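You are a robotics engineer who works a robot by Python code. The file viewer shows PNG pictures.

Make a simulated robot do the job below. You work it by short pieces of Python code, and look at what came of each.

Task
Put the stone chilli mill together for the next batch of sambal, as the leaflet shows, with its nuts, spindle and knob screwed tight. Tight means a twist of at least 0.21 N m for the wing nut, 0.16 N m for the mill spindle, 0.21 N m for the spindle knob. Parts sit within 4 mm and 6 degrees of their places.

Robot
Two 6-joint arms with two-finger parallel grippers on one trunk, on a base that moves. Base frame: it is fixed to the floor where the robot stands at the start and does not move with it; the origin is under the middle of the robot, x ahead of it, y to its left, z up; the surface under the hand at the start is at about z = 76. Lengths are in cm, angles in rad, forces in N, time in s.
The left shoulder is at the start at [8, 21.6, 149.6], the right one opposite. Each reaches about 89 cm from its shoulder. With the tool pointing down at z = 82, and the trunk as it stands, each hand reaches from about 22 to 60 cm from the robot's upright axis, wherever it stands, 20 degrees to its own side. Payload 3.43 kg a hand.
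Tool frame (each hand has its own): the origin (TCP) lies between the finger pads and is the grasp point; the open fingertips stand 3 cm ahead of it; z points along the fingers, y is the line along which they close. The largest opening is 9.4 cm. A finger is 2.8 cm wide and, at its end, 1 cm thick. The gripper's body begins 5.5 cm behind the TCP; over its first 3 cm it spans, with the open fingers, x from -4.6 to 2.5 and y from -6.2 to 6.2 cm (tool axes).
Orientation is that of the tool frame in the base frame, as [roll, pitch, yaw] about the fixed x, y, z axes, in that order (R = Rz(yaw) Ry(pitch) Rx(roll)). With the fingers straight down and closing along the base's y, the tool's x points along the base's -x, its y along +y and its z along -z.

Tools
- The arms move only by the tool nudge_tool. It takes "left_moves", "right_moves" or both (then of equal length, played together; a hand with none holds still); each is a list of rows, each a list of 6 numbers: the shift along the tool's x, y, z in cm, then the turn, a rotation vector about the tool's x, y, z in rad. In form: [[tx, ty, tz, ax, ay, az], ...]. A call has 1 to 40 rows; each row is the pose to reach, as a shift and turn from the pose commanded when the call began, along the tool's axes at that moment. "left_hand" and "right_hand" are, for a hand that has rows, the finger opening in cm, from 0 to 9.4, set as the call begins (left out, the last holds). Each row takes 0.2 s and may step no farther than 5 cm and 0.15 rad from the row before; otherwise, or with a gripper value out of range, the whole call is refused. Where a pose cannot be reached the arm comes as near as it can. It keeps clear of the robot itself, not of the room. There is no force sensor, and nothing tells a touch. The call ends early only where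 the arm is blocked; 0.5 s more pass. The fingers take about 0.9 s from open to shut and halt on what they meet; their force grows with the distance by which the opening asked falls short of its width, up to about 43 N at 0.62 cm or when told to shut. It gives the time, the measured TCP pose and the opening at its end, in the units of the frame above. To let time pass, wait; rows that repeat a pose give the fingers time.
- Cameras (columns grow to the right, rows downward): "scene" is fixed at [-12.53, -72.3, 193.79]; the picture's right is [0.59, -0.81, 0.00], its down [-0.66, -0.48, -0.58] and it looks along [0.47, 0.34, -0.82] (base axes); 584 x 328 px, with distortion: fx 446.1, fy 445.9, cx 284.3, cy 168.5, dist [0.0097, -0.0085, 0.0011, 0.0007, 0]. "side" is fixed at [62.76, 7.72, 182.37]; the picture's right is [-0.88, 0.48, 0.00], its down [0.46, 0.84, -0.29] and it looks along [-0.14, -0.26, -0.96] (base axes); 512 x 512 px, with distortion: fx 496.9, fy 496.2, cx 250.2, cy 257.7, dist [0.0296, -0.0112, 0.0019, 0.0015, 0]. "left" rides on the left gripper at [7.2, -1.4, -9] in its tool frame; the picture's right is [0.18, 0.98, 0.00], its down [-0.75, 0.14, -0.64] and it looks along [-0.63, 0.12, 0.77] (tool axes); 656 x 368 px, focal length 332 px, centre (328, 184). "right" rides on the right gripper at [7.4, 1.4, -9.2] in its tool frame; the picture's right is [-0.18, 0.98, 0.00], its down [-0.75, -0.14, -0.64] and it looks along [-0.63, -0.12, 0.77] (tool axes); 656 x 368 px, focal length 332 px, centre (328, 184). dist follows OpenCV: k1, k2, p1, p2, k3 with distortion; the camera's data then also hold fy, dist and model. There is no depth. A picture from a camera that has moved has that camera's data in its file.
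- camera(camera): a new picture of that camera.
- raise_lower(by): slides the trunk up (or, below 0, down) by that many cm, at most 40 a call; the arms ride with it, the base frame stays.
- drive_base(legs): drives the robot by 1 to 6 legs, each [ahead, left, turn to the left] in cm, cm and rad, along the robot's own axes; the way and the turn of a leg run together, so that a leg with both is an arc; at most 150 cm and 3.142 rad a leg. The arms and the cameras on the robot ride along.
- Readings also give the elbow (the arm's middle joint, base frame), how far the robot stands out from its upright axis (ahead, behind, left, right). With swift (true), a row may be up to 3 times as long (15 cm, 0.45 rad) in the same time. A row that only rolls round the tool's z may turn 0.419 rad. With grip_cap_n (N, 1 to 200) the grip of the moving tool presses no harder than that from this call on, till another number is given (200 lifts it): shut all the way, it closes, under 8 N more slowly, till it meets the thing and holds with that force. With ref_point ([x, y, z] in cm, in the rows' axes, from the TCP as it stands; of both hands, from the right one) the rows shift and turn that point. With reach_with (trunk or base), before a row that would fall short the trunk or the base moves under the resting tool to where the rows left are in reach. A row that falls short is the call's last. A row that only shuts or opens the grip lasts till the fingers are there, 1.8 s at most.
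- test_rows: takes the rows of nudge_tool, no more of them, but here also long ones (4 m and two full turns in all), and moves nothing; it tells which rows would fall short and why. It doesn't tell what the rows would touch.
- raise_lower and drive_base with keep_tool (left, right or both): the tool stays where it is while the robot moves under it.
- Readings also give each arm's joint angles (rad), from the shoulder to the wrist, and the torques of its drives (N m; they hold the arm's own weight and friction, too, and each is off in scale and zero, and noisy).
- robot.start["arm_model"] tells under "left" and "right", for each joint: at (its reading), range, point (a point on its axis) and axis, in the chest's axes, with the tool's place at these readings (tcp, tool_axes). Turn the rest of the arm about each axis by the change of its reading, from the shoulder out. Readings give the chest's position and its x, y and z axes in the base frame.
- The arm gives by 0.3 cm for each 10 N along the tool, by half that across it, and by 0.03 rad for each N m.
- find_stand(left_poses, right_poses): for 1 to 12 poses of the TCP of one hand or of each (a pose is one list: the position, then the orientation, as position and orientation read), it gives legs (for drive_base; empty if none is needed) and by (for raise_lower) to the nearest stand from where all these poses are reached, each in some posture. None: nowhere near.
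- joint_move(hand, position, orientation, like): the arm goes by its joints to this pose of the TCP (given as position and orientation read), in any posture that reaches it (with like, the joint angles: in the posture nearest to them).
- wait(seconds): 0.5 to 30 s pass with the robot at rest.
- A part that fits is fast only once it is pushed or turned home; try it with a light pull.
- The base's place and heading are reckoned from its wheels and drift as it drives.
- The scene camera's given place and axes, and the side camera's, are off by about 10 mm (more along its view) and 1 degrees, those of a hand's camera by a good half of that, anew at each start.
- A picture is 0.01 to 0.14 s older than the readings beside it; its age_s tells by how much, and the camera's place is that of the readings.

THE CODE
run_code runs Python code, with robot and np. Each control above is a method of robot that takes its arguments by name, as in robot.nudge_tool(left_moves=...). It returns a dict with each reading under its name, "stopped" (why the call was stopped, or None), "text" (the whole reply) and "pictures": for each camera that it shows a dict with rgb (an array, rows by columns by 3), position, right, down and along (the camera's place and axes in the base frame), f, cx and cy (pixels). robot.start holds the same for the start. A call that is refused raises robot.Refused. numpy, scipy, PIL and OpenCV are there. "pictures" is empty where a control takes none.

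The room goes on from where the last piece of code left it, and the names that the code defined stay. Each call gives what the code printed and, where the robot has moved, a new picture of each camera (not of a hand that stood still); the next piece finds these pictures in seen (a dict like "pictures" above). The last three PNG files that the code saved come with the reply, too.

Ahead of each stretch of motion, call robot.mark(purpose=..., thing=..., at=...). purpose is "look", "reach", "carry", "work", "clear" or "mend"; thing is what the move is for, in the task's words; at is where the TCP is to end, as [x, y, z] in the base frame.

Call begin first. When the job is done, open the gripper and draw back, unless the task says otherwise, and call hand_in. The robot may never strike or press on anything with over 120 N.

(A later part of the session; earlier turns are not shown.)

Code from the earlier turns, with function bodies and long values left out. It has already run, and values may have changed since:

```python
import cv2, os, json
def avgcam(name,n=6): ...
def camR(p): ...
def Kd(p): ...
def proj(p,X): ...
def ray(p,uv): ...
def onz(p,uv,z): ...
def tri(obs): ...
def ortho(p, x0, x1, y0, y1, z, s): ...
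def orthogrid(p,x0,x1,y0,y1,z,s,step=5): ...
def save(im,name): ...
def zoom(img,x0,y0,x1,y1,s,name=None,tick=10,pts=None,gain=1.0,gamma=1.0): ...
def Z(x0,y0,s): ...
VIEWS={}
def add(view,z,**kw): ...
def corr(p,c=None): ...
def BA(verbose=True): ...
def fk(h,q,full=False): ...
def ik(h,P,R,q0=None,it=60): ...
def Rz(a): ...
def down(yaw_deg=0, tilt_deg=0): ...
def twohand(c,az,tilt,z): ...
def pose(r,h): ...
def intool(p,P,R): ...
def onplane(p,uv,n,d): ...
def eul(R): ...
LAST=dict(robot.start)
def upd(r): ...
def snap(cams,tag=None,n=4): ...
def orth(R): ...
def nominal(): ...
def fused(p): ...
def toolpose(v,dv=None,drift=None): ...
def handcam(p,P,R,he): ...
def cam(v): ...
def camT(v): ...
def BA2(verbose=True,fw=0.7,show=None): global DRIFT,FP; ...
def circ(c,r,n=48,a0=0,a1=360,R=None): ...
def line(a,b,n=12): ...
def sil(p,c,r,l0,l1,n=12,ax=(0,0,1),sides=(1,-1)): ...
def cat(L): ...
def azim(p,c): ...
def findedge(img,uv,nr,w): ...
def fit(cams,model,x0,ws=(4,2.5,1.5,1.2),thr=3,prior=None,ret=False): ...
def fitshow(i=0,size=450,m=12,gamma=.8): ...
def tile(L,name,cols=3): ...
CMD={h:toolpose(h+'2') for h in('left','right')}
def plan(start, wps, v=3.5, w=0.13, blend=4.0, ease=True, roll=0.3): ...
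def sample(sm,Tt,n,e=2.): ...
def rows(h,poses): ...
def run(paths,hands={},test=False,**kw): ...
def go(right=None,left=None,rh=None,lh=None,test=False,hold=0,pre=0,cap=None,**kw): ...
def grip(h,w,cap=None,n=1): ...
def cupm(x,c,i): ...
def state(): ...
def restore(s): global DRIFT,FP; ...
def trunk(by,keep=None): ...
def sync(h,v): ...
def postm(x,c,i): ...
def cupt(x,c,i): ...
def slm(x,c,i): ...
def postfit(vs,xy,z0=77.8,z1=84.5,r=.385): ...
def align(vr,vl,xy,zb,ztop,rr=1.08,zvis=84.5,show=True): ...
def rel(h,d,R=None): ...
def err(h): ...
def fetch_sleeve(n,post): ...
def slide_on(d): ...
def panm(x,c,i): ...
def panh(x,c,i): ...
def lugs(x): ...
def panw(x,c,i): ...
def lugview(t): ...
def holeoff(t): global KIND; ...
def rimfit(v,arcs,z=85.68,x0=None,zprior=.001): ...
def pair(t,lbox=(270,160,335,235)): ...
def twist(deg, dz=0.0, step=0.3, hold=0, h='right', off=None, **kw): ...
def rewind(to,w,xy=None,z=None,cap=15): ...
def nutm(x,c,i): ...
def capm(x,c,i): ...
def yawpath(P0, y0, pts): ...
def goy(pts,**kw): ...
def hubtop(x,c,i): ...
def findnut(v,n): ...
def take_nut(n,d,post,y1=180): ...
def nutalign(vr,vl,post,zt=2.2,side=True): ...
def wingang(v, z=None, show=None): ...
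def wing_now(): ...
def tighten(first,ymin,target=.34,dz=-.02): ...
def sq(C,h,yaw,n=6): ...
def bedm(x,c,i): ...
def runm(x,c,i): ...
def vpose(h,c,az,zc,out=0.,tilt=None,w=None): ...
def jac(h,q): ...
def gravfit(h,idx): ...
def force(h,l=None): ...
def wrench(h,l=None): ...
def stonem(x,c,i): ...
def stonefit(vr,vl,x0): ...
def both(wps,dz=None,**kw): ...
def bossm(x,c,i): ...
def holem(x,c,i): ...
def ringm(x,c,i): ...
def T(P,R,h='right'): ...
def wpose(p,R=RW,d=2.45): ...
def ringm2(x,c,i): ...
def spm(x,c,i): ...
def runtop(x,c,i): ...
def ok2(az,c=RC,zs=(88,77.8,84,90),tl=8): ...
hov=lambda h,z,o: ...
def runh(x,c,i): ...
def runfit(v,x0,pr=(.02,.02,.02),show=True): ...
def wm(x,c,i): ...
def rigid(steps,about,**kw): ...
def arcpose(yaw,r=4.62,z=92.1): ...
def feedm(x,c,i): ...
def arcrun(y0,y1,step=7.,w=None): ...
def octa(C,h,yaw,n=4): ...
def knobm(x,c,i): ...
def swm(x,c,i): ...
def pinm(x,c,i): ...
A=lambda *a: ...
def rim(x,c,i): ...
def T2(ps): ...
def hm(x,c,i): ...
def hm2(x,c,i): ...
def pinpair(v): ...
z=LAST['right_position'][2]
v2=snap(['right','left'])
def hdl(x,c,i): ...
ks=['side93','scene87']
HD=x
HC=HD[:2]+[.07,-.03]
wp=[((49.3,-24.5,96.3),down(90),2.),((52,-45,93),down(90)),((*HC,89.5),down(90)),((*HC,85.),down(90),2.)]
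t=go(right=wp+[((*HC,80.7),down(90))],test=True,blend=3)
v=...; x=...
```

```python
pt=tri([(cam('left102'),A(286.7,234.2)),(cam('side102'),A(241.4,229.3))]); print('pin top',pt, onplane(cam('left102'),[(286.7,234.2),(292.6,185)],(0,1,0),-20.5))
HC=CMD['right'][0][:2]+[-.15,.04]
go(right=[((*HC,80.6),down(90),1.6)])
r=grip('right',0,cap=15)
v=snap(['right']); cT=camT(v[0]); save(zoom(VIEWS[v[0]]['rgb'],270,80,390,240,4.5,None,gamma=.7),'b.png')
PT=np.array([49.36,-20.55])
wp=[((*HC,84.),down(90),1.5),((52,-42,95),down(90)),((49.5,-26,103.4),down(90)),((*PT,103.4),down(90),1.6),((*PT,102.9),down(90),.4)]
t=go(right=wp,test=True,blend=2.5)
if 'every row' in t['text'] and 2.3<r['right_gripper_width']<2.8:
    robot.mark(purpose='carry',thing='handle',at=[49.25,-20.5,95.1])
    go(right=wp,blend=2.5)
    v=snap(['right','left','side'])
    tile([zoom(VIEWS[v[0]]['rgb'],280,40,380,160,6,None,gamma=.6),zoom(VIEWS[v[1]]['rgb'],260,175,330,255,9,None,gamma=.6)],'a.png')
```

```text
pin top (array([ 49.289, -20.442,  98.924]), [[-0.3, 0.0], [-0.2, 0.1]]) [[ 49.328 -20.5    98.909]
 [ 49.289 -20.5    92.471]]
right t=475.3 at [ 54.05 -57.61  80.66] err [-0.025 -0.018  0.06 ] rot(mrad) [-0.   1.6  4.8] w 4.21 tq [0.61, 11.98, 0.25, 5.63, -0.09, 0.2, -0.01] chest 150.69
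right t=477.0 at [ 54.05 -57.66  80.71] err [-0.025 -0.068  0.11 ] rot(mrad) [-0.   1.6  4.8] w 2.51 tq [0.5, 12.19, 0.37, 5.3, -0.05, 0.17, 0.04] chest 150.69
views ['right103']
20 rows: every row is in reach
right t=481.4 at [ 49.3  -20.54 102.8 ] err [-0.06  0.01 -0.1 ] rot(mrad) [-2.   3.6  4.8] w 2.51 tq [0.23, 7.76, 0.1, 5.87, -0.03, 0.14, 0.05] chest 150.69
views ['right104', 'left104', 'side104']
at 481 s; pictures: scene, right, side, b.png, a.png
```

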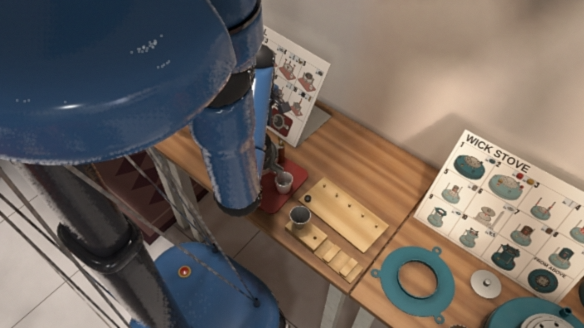

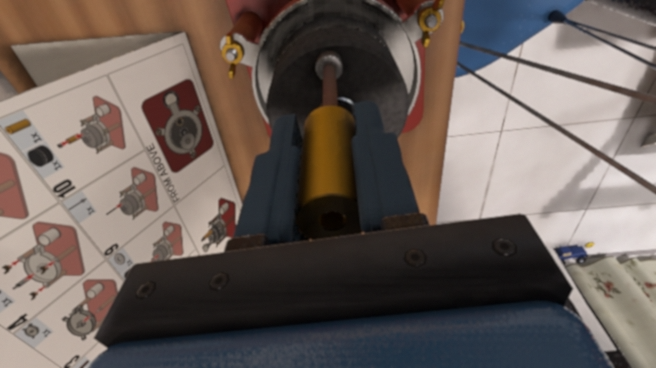

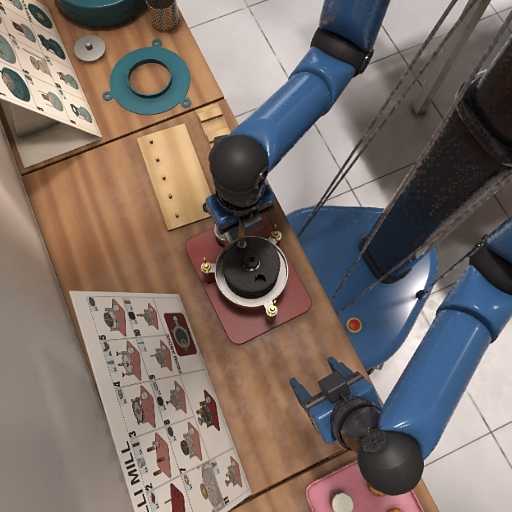

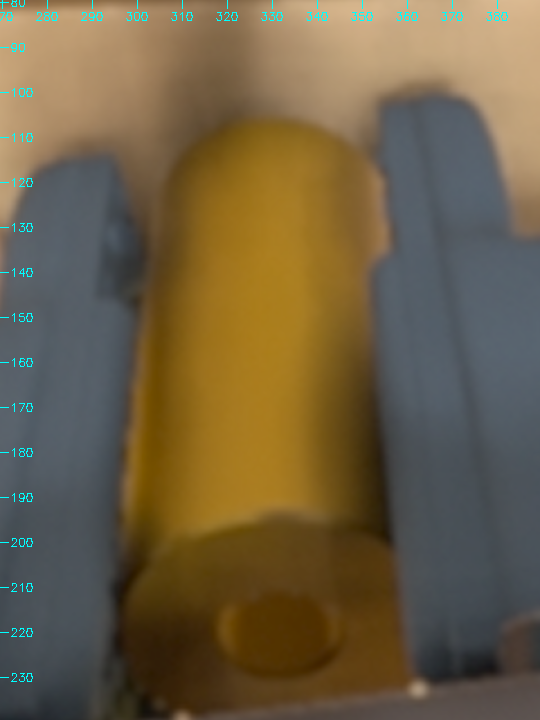

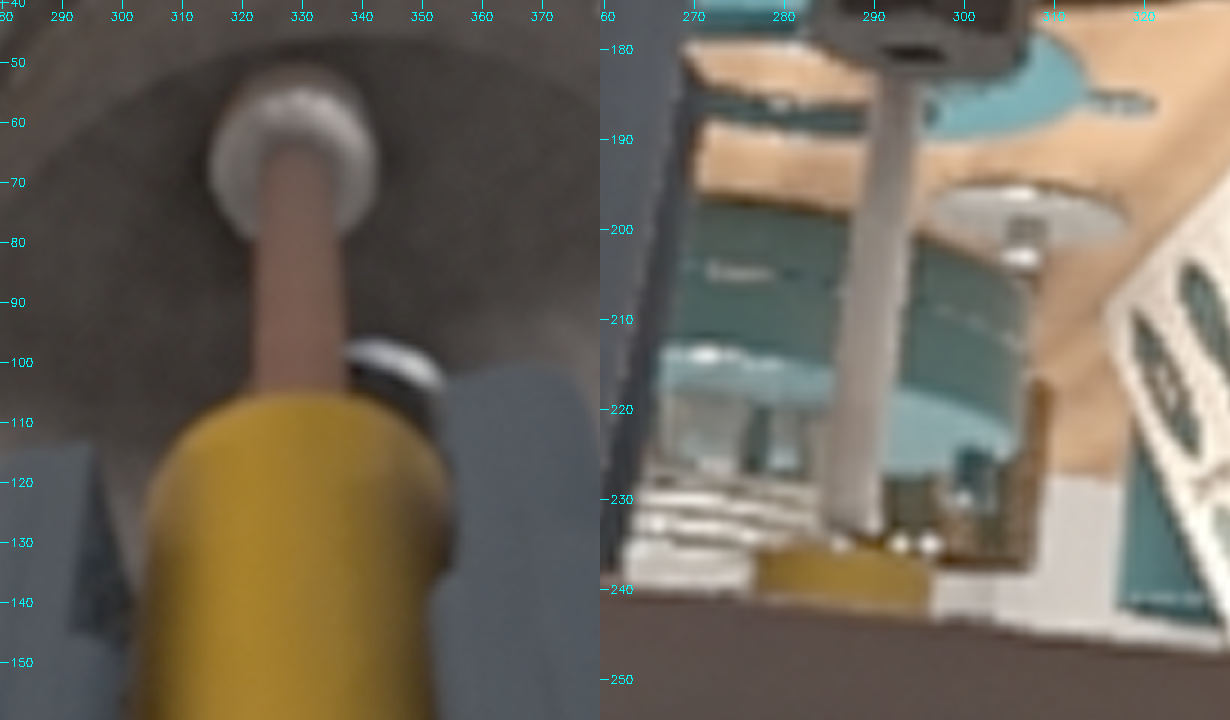

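```python
cr,cl,cs=cam('right104'),cam('left104'),cam('side104'); P,R=toolpose('right104'); print(P)
def colm(x,c,i):
    a=azim(c,x[:3]); return cat([circ(x[:3],x[3],16,a-140,a+140),circ(x[:3]-[0,0,.8],x[3],6,a-40,a+40)])
co=fit([cr],colm,[49.25,-20.5,91.45,.8],ws=(3,2,1.2),thr=2,prior=[1,1,.002,.1]); print('collar',co,fit.info); a=fitshow(0,400,gamma=.6)
def hb(x,c,i):
    a=azim(c,x[:3]); return circ(x[:3],x[3],14,a-70,a+70)
h=fit([cr],hb,[49.3,-20.5,P[2]-3.72,1.26],ws=(3,2,1.2),thr=3,prior=[1,1,.002,.01]); print('handle foot',h,fit.info); b=fitshow(0,400,gamma=.6)
print('handle top hole',onz(cr,[(331.3,219.8)],P[2]+2.42))
def pm(x,c,i): return sil(c,[x[0],x[1],0],x[2],x[3],x[4],10)
print('pin in right',fit([cr],lambda x,c,i:sil(c,[x[0],x[1],0],x[2],93.5,96.5,10),[49.25,co[1],.35],ws=(2,1.2),thr=3,prior=[1,.002,.1]))
print('pin in left',fit([cl],lambda x,c,i:sil(c,[x[0],x[1],0],x[2],96.,98.5,10),[49.3,-20.5,.35],ws=(2,1.2),thr=3,prior=[1,.002,.1]),fit([cl],lambda x,c,i:sil(c,[x[0],x[1],0],x[2],93.,95.5,10),[49.3,-20.5,.35],ws=(2,1.2),thr=3,prior=[1,.002,.1]))
print('handle in left',onplane(cl,[(286.5,238.5)],(0,1,0),-20.5))
s=cam('side102'); print('side: top',onz(s,[(241.4,229.3)],98.8),'collar',onz(s,[(241.6,243.2)],91.45))
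tile([a,b,cv2.resize(zoom(VIEWS['side102']['rgb'],228,222,256,250,14,None,tick=5),(400,400)),cv2.resize(zoom(VIEWS['side104']['rgb'],228,222,256,250,14,None,tick=5,gamma=.6),(400,400))],'a.png',4)
```

```text
[ 49.331 -20.374 102.831]
collar [ 49.275 -20.366  91.45    0.907] n=19/22 med=0.11
handle foot [ 49.305 -20.292  99.111   1.279] n=14/14 med=0.12
handle top hole [ 49.344 -20.201 105.251]
pin in right [ 49.254 -20.366   0.418]
pin in left [ 49.295 -20.5     0.424] [ 49.283 -20.5     0.408]
handle in left [ 49.339 -20.5    99.455]
side: top [ 49.229 -20.489  98.8  ] collar [ 49.285 -20.476  91.45 ]
at 481 s; pictures: a.png
```

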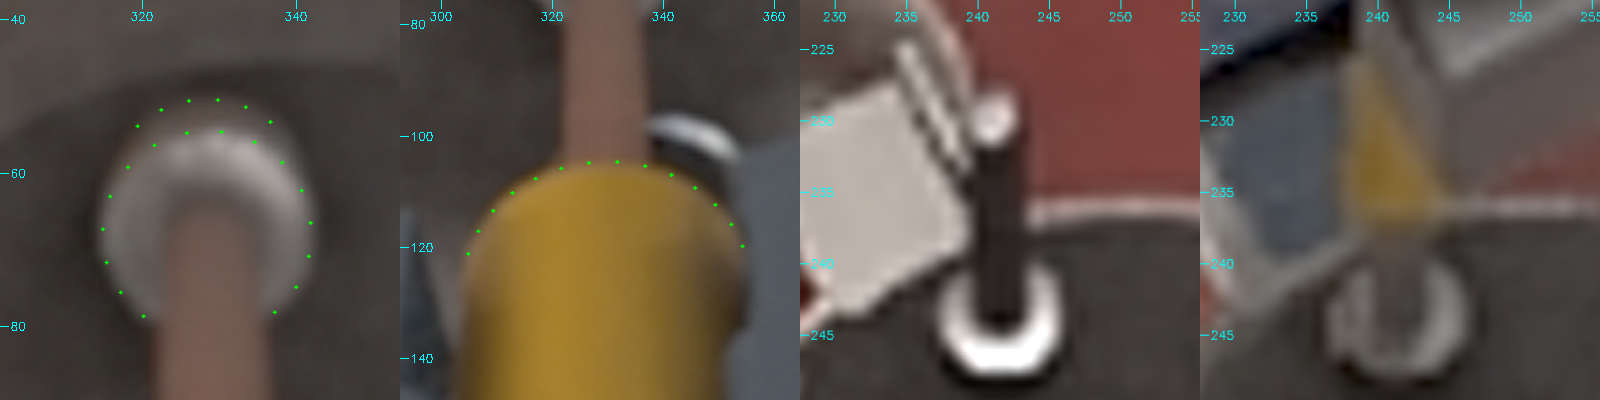

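```python
go(right=[rel('right',[-.04,-.06,-.15])+(.15,),rel('right',[-.04,-.06,-1.2])+(.3,)],blend=.05); print(force('right'))
v=snap(['right','left'])
tile([zoom(VIEWS[v[0]]['rgb'],280,40,380,160,6,None,gamma=.6),zoom(VIEWS[v[1]]['rgb'],260,175,330,255,9,None,gamma=.6)],'a.png')
```

```text
right t=483.0 at [ 49.23 -20.45 101.5 ] err [-0.09  0.16 -0.2 ] rot(mrad) [-2.   3.6  4.8] w 2.51 tq [0.32, 6.99, 0.29, 6.29, -0.1, 0.06, 0.0] chest 150.69
[-0.253 -0.202  0.345]
views ['right105', 'left105']
at 483 s; pictures: scene, right, side, a.png
```

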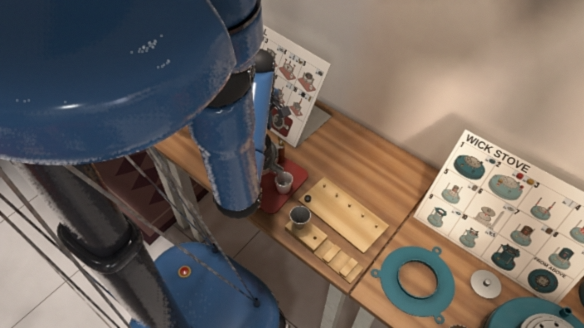

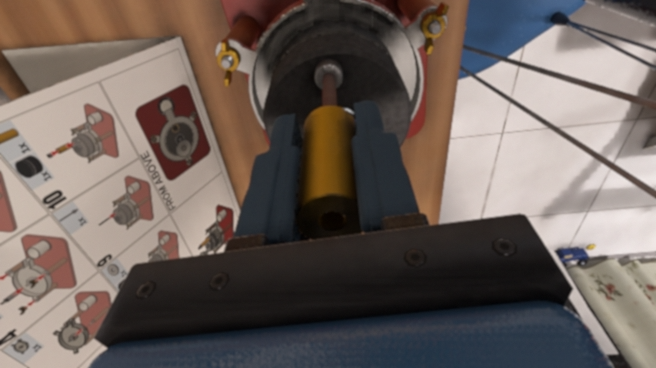

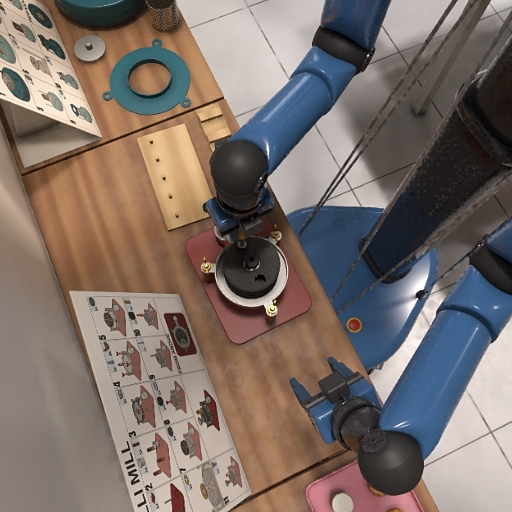

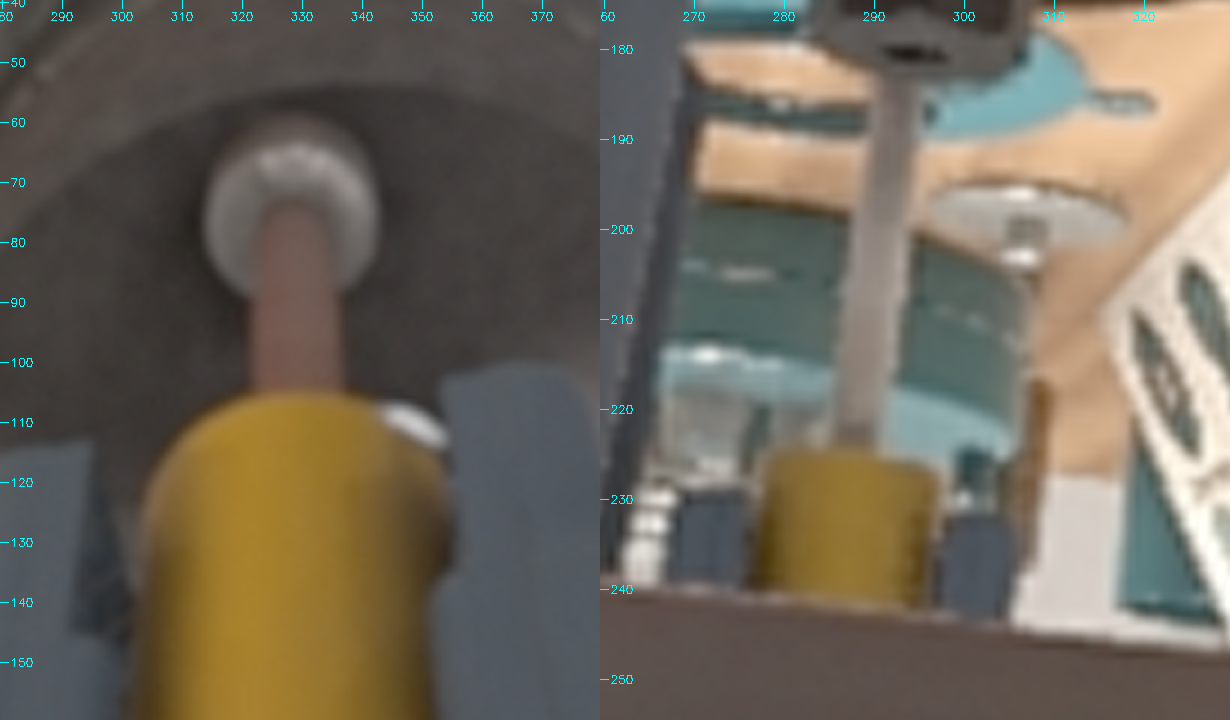

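```python
z=CMD['right'][0][2]
go(right=[rel('right',[0,.03,96.0-z])+(1.2,),rel('right',[0,.03,95.15-z])+(.35,)],blend=.2); print(force('right'))
v=snap(['right','left'])
tile([zoom(VIEWS[v[0]]['rgb'],270,80,390,240,4.5,None,gamma=.6),zoom(VIEWS[v[1]]['rgb'],260,170,330,250,9,None,gamma=.6)],'a.png')
L=[]; KS=[]
for k in ['side102','scene87']+[k for k in VIEWS if k.startswith('right') and VIEWS[k].get('drove')]:
    c=cam(k); p=A(50.03,-36.34,77.7); uv=proj(c,p)[0]; d=p-c['position']
    if k.startswith('right') and not(d@np.array(c['along'])>0 and 20<uv[0]<636 and 10<uv[1]<225): continue
    r=int(2.2*c['f']/(d@np.array(c['along']))); im=zoom(c['rgb'],int(uv[0])-r,int(uv[1])-r,int(uv[0])+r,int(uv[1])+r,240/(2*r),None,gamma=.55,tick=20); im=cv2.resize(im,(240,240)); cv2.putText(im,k,(5,230),0,.6,(255,255,0),2); L.append(im)
tile(L[:24],'b.png',6); print(len(L))
```

```text
right t=485.1 at [ 49.09 -20.6   95.21] err [-0.23 -0.02  0.06] rot(mrad) [-2.   1.6  4.8] w 2.51 tq [0.25, 6.62, 0.16, 4.88, -0.01, 0.38, -0.01] chest 150.66
[ 0.911  0.888 -4.877]
views ['right106', 'left106']
26
at 485 s; pictures: scene, right, side, a.png, b.png
```

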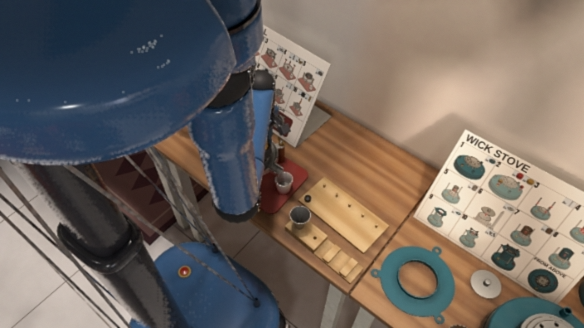

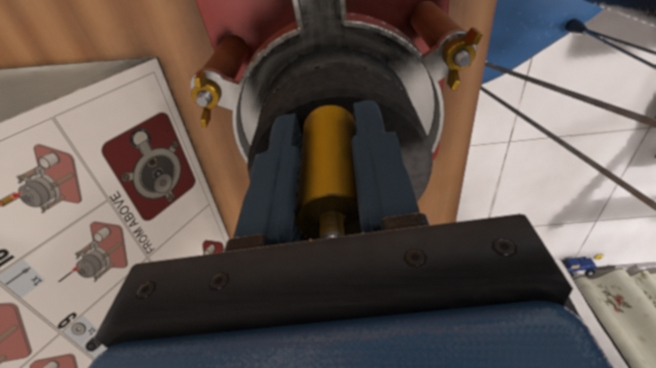

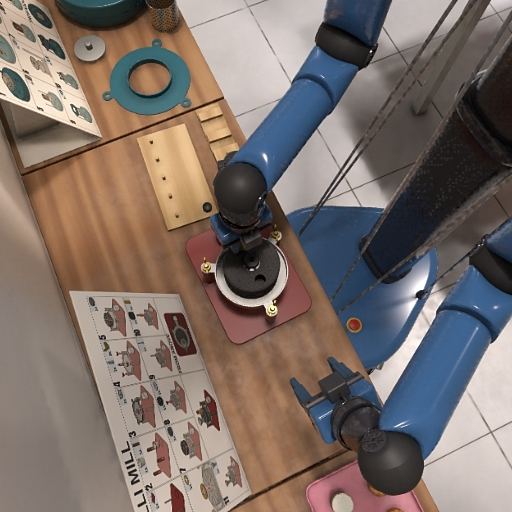

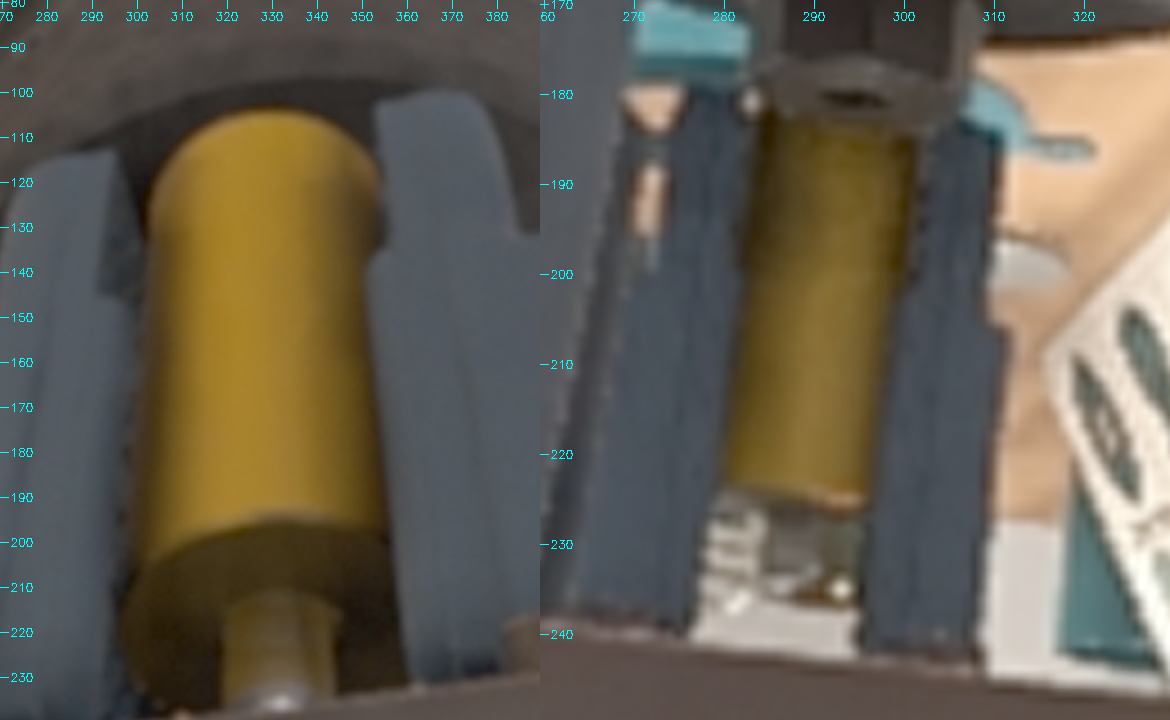

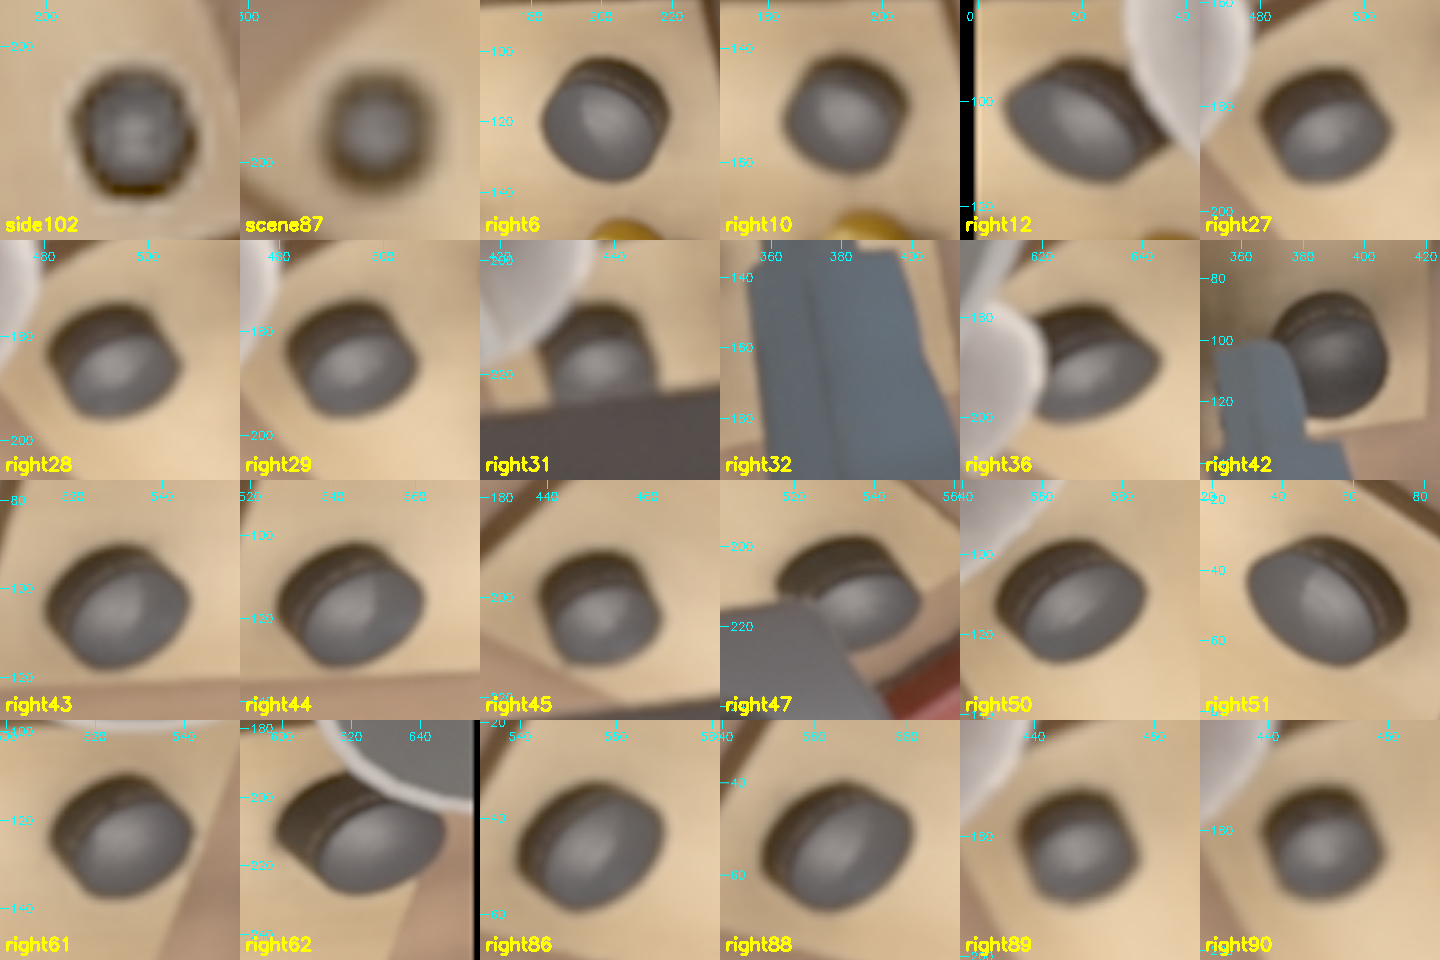

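```python
def capm(x,c,i):
    a=azim(c,x[:3]); return cat([circ(x[:3],x[3],10,a-70,a+70),circ([x[0],x[1],x[4]],x[3],10,a-70,a+70),sil(c,[x[0],x[1],0],x[3],x[4]+.15,x[2]-.15,4)])
ks=('right6','right10','right43','right50','right51','right61','right86','right88')
x=fit([cam(k) for k in ks],capm,[50.03,-36.34,78.05,1.1,76.95],ws=(3,2,1.2),thr=2); print(x,fit.info); CP=x
tile([fitshow(i,330,m=12,gamma=.55) for i in range(8)],'a.png',4)
```

```text
[ 49.928 -36.255  78.206   1.008  77.085] n=188/224 med=0.27
at 485 s; pictures: a.png
```

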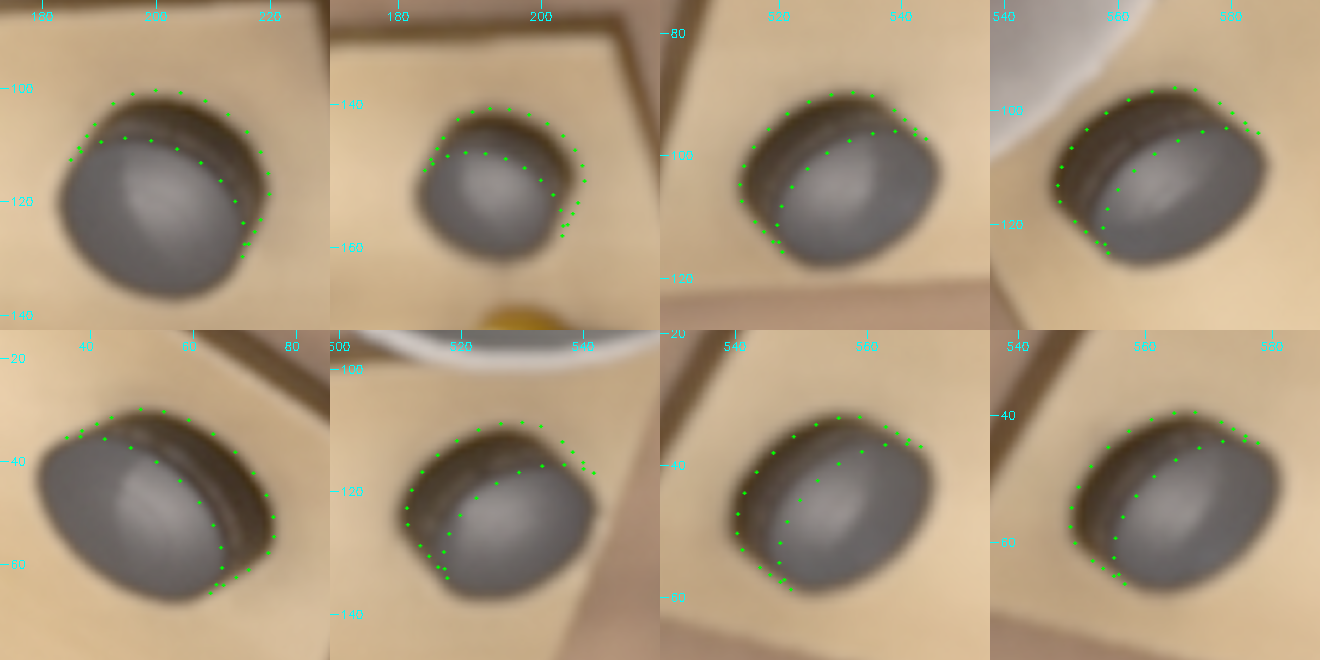

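```python
CC2=np.array([50.04,-36.33])
wp=[((49.35,-26,96.),down(90),2.2),((49.9,-35,91),down(90)),((*CC2,87),down(90)),((*CC2,83.),down(90),2.)]
t=go(right=wp+[((*CC2,80.3),down(90))],test=True,blend=2.5)
if 'every row' in t['text']:
    robot.mark(purpose='clear',thing='handle',at=[49.35,-26,96])
    grip('right',3.9,cap=200)
    robot.mark(purpose='reach',thing='cap',at=[50.0,-36.3,80.3])
    go(right=wp,blend=2.5)
    v=snap(['right','left','side'])
    def capm2(x,c,i):
        a=azim(c,x[:3]); return cat([circ(x[:3],x[3],12,a+95,a+265),circ([x[0],x[1],x[4]],x[3],12,a-80,a+80)])
    x=fit([cam(v[0])],capm2,[49.97,-36.3,78.1,1.,77.0],ws=(4,2,1.2),thr=3,prior=[1,1,.2,.1,.02]); print(x,fit.info,toolpose(v[0])[0])
    tile([fitshow(0,600,m=40,gamma=.6),cv2.resize(zoom(VIEWS[v[1]]['rgb'],250,150,350,250,6,None,gamma=.7),(600,600))],'a.png')
```

```text
12 rows: every row is in reach
right t=485.9 at [ 49.27 -20.58  95.05] err [-0.05  0.   -0.1 ] rot(mrad) [-2.   1.6  4.8] w 3.94 tq [0.57, 7.35, 0.24, 6.33, -0.02, 0.05, 0.07] chest 150.58
right t=488.4 at [ 50.   -36.16  82.96] err [-0.04  0.17 -0.04] rot(mrad) [-0.   1.6  4.8] w 3.94 tq [-0.1, 5.55, 0.47, 6.17, -0.1, 0.08, 0.1] chest 150.59
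views ['right107', 'left107', 'side107']
[ 49.949 -36.187  78.033   1.037  77.001] n=24/24 med=0.08 [ 49.99  -36.218  82.982]
at 488 s; pictures: scene, right, side, a.png
```

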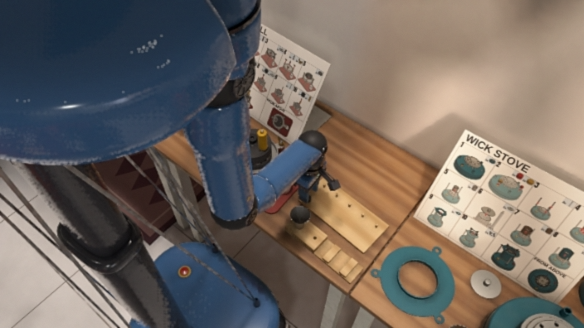

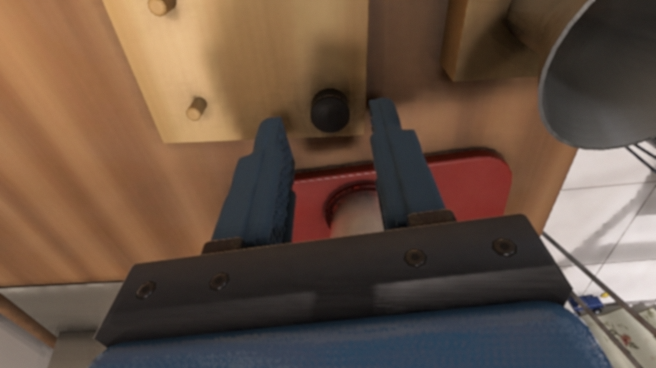

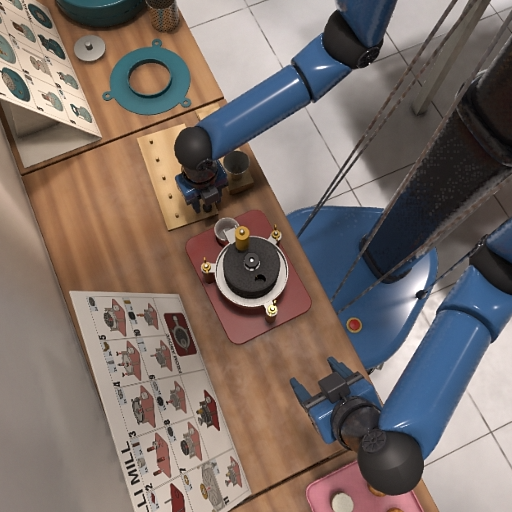

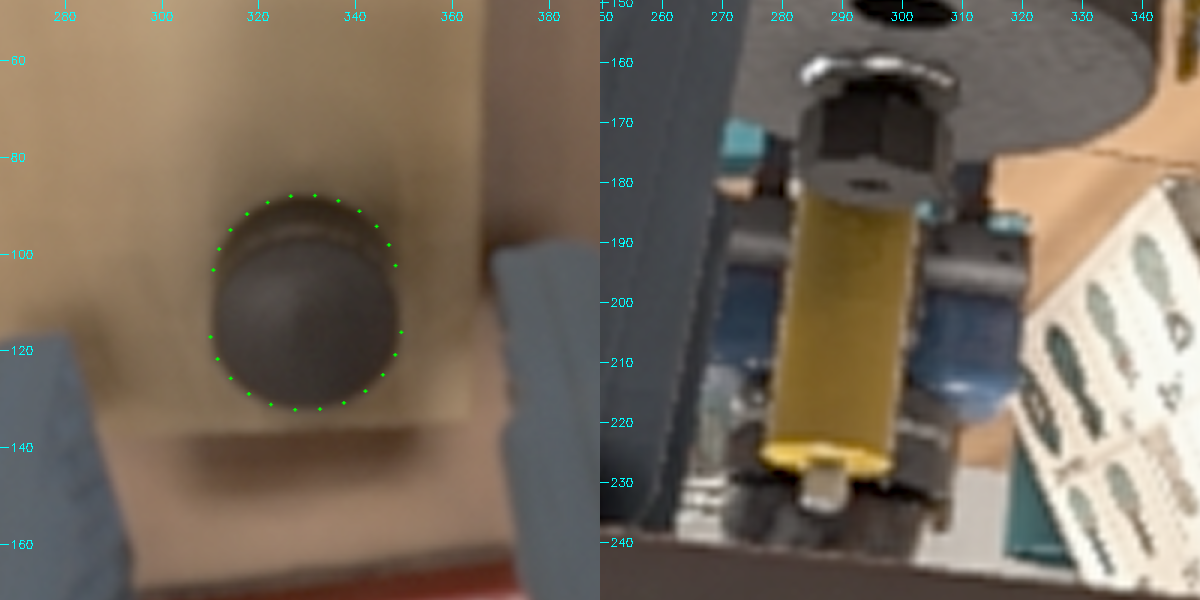

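```python
go(right=[((CC2[0]-.02,CC2[1]+.03,80.3),down(90),1.0)])
r=grip('right',0,cap=30)
v=snap(['right']); cT=camT(v[0])
x=fit([cT],lambda x,c,i:cat([circ(x[:3],x[3],8,135,225),circ([x[0],x[1],x[4]],x[3],10,-55,55)]),[0,0,2.25,1.03,3.3],ws=(3,2,1.2),thr=3,prior=[1,1,.2,.01,.2]); print('in tool',x,fit.info); save(fitshow(0,500,m=30,gamma=.55),'b.png')
PT=np.array([49.33,-20.58])
wp=[((50.0,-36.2,84.),down(90),1.8),((49.8,-31,97),down(90)),((49.4,-25,103.2),down(90)),((*PT,103.2),down(90),1.6),((*PT,102.65),down(90),.4)]
t=go(right=wp,test=True,blend=2.5)
if 'every row' in t['text'] and 1.7<r['right_gripper_width']<2.3:
    robot.mark(purpose='carry',thing='cap',at=[49.25,-20.5,101.1])
    go(right=wp,blend=2.5)
    v=snap(['right','left','side'])
    tile([zoom(VIEWS[v[0]]['rgb'],280,50,380,170,6,None,gamma=.6),zoom(VIEWS[v[1]]['rgb'],260,175,330,255,9,None,gamma=.6)],'a.png')
```

```text
right t=489.7 at [ 49.92 -36.22  80.3 ] err [-0.1   0.08  0.  ] rot(mrad) [-0.   1.6  4.8] w 3.94 tq [0.63, 6.24, 0.13, 6.07, -0.08, 0.08, 0.09] chest 150.59
right t=491.7 at [ 50.   -36.35  80.16] err [-0.02 -0.05 -0.14] rot(mrad) [-2.   1.6  4.8] w 1.99 tq [0.21, 6.31, 0.11, 5.51, -0.09, 0.14, 0.01] chest 150.59
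views ['right108']
in tool [-0.011  0.022  2.269  1.028  3.334] n=16/18 med=0.07
15 rows: every row is in reach
right t=495.0 at [ 49.37 -20.54 102.53] err [ 0.04  0.04 -0.12] rot(mrad) [-0.   1.6  4.8] w 1.99 tq [0.07, 7.43, -0.06, 6.48, -0.08, 0.09, 0.04] chest 150.59
views ['right109', 'left109', 'side109']
at 495 s; pictures: scene, right, side, b.png, a.png
```

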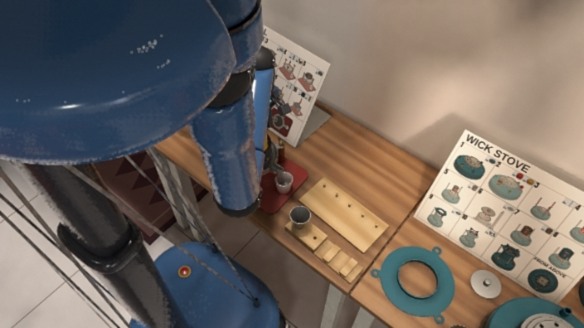

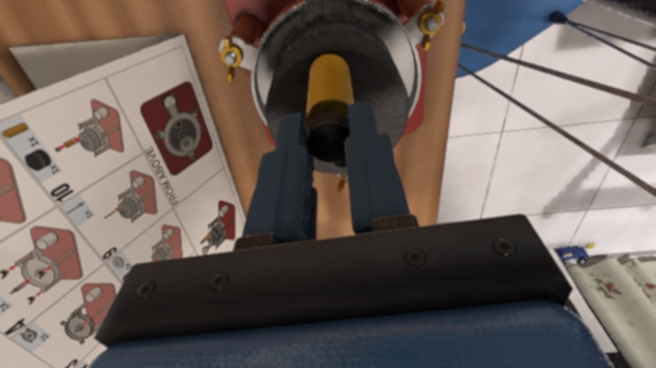

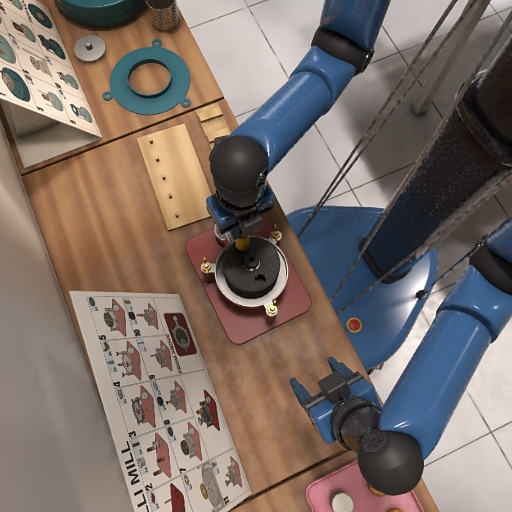

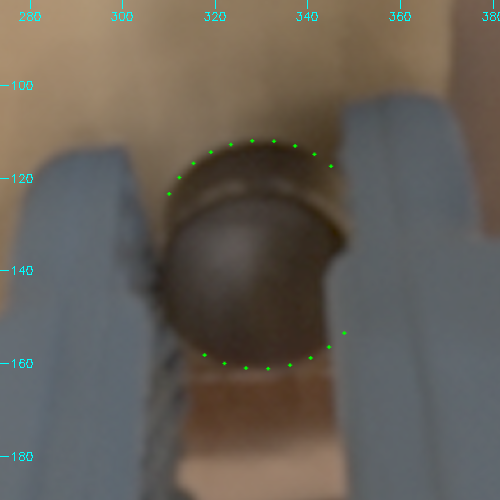

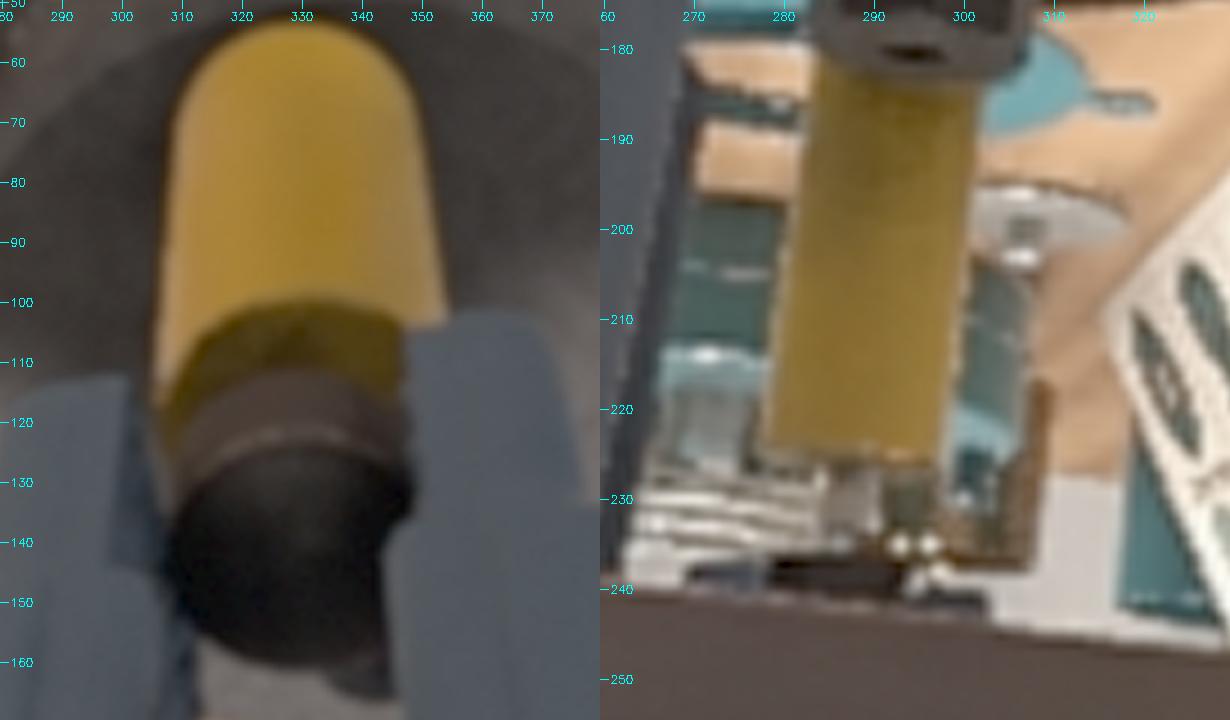

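```python
cr,cl=cam('right109'),cam('left109'); P,R=toolpose('right109'); print(P)
arc=lambda x,c,i:circ(x[:3],x[3],14,azim(c,x[:3])-60,azim(c,x[:3])+60)
ht=fit([cr],arc,[49.28,-20.4,97.62,1.275],ws=(3,2,1.2),thr=3,prior=[1,1,.002,.002]); print('handle top',ht,fit.info); a=fitshow(0,400,gamma=.6)
hf=fit([cr],arc,[49.28,-20.4,91.47,1.275],ws=(3,2,1.2),thr=3,prior=[1,1,.002,.002]); print('handle foot',hf,fit.info); b=fitshow(0,400,gamma=.6)
cb=fit([cr],arc,[49.35,-20.45,P[2]-3.31,1.02],ws=(3,2,1.2),thr=2,prior=[1,1,.002,.002]); print('cap foot',cb,fit.info); c_=fitshow(0,400,gamma=.6)
tile([a,b,c_],'a.png')
print(onplane(cl,[(287,230),(286,238),(287.6,226.4),(286.3,236.3)],(0,1,0),-20.5))
```

```text
[ 49.321 -20.48  102.486]
handle top [ 49.498 -20.385  97.62    1.275] n=4/14 med=0.39
handle foot [ 49.281 -20.279  91.47    1.275] n=14/14 med=0.16
cap foot [ 49.291 -20.526  99.176   1.02 ] n=12/14 med=0.06
[[ 49.25  -20.5    98.385]
 [ 49.251 -20.5    99.388]
 [ 49.268 -20.5    97.927]
 [ 49.262 -20.5    99.175]]
at 495 s; pictures: a.png
```

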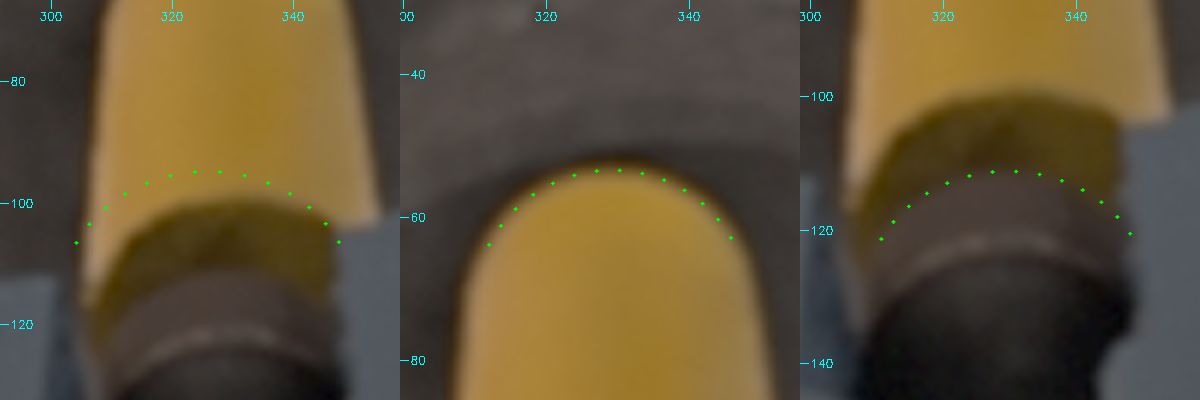

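```python
for k in('right104','right105','right106','right109'):
    c=cam(k); P_,R_=toolpose(k)
    e=fit([c],lambda x,c,i:circ(x[:3],5.19,20,-135,-45),[49.3,-16.45,90.635],ws=(3,2,1.2),thr=1.2,prior=[1,1,.002]); i1=fit.info
    e2=fit([c],lambda x,c,i:cat([circ(x[:3],7.2,8,-150,-110),circ(x[:3],7.2,8,-70,-35)]),[49.3,-16.45,85.68],ws=(3,2,1.2),thr=3,prior=[1,1,.002])
    print(k,'tool',P_,'runner',e,i1,'pan',e2,fit.info)
for z in(97.7,97.8,97.9):
    print(fit([cr],lambda x,c,i:circ(x[:3],1.275,14,-135,-55),[49.28,-20.25,z],ws=(3,2,1.2),thr=3,prior=[1,1,.002]),fit.info)
a=zoom(VIEWS['right104']['rgb'],200,0,460,140,5,None,gamma=.6,tick=20); b=zoom(VIEWS['right109']['rgb'],200,0,460,140,5,None,gamma=.6,tick=20); save(np.vstack([a,b]),'a.png')
s=cam('side107'); x=fit([s],lambda x,c,i:circ(x[:3],x[3],20),[49.28,-20.48,97.8,1.27],ws=(2,1.2),thr=3,prior=[1,1,.002,.1]); print('side handle top',x)
```

```text
right104 tool [ 49.331 -20.374 102.831] runner [ 49.308 -16.349  90.635] n=20/20 med=0.07 pan [ 49.582 -16.517  85.68 ] n=11/16 med=0.24
right105 tool [ 49.297 -20.393 101.552] runner [ 49.366 -16.27   90.635] n=20/20 med=0.09 pan [ 49.469 -16.496  85.68 ] n=12/16 med=0.23
right106 tool [ 49.186 -20.483  95.252] runner [ 49.289 -16.424  90.635] n=19/20 med=0.15 pan [ 49.236 -16.317  85.68 ] n=15/16 med=0.47
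right109 tool [ 49.321 -20.48  102.486] runner [ 49.399 -16.289  90.635] n=20/20 med=0.05 pan [ 49.233 -16.274  85.68 ] n=12/16 med=0.23
[ 49.305 -20.16   97.7  ] n=14/14 med=0.15
[ 49.292 -20.21   97.8  ] n=14/14 med=0.13
[ 49.287 -20.255  97.9  ] n=14/14 med=0.16
side handle top [ 49.323 -20.28   97.8     1.289]
at 495 s; pictures: a.png
```

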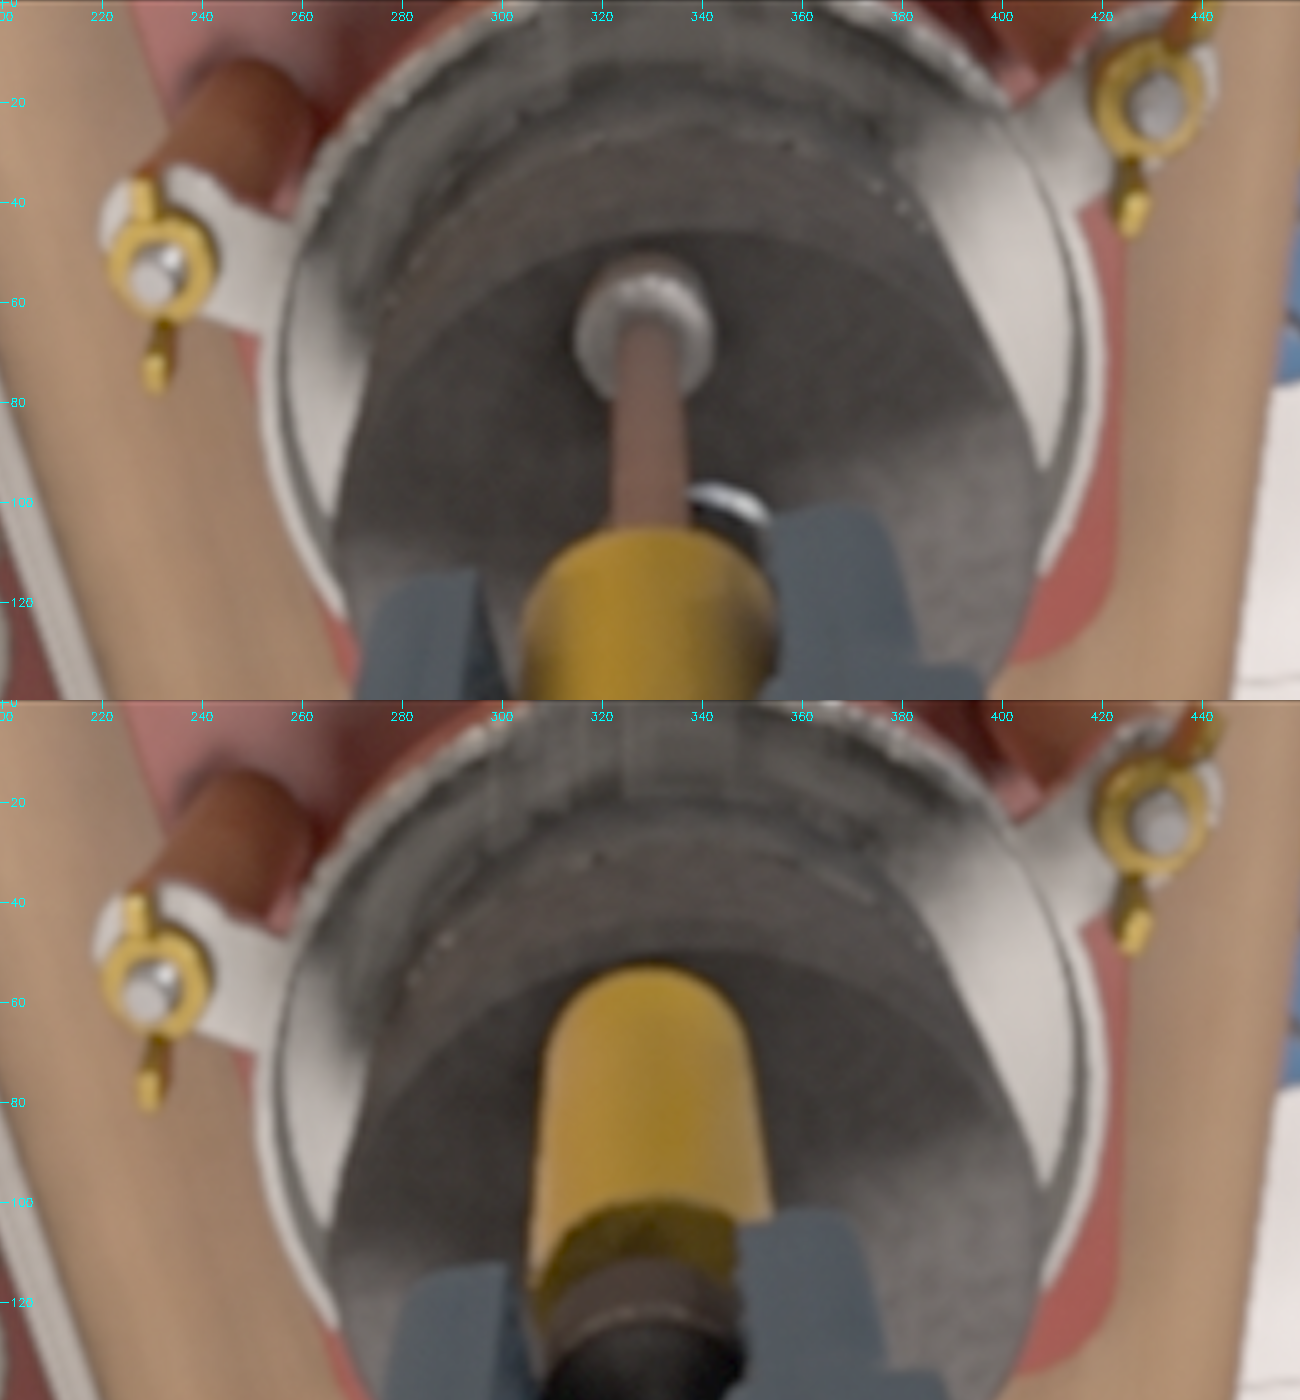

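```python
go(right=[rel('right',[-.01,.19,-.12])+(.15,)])
v=snap(['right','left']); cr,cl=cam(v[0]),cam(v[1]); P,R=toolpose(v[0]); print(P)
def capoff(cr,P):
    ht=fit([cr],lambda x,c,i:circ(x[:3],1.275,14,-135,-55),[49.29,-20.25,97.85],ws=(4,3,2,1.2),thr=3,prior=[1,1,.002]); i1=fit.info
    hf=fit([cr],arc,[49.28,-20.3,91.5,1.275],ws=(3,2,1.2),thr=3,prior=[1,1,.002,.002])
    cb=fit([cr],arc,[P[0]-.03,P[1]-.04,P[2]-3.31,1.02],ws=(3,2,1.2),thr=2,prior=[1,1,.002,.002]); print('top',ht,i1,'foot',hf,'cap',cb,fit.info)
capoff(cr,P)
tile([zoom(VIEWS[v[0]]['rgb'],280,50,380,170,6,None,gamma=.6),zoom(VIEWS[v[1]]['rgb'],266,207,306,247,18,None,gamma=.6,tick=5)],'a.png')
```

```text
right t=496.1 at [ 49.25 -20.3  102.47] err [-0.07  0.09 -0.06] rot(mrad) [-2.   1.6  4.8] w 1.99 tq [0.5, 8.23, -0.09, 5.82, -0.08, 0.2, 0.02] chest 150.59
views ['right110', 'left110']
[ 49.253 -20.268 102.444]
top [ 49.206 -20.267  97.85 ] n=14/14 med=0.28 foot [ 49.227 -20.338  91.5     1.275] cap [ 49.205 -20.335  99.134   1.02 ] n=11/14 med=0.17
at 496 s; pictures: scene, side, a.png
```

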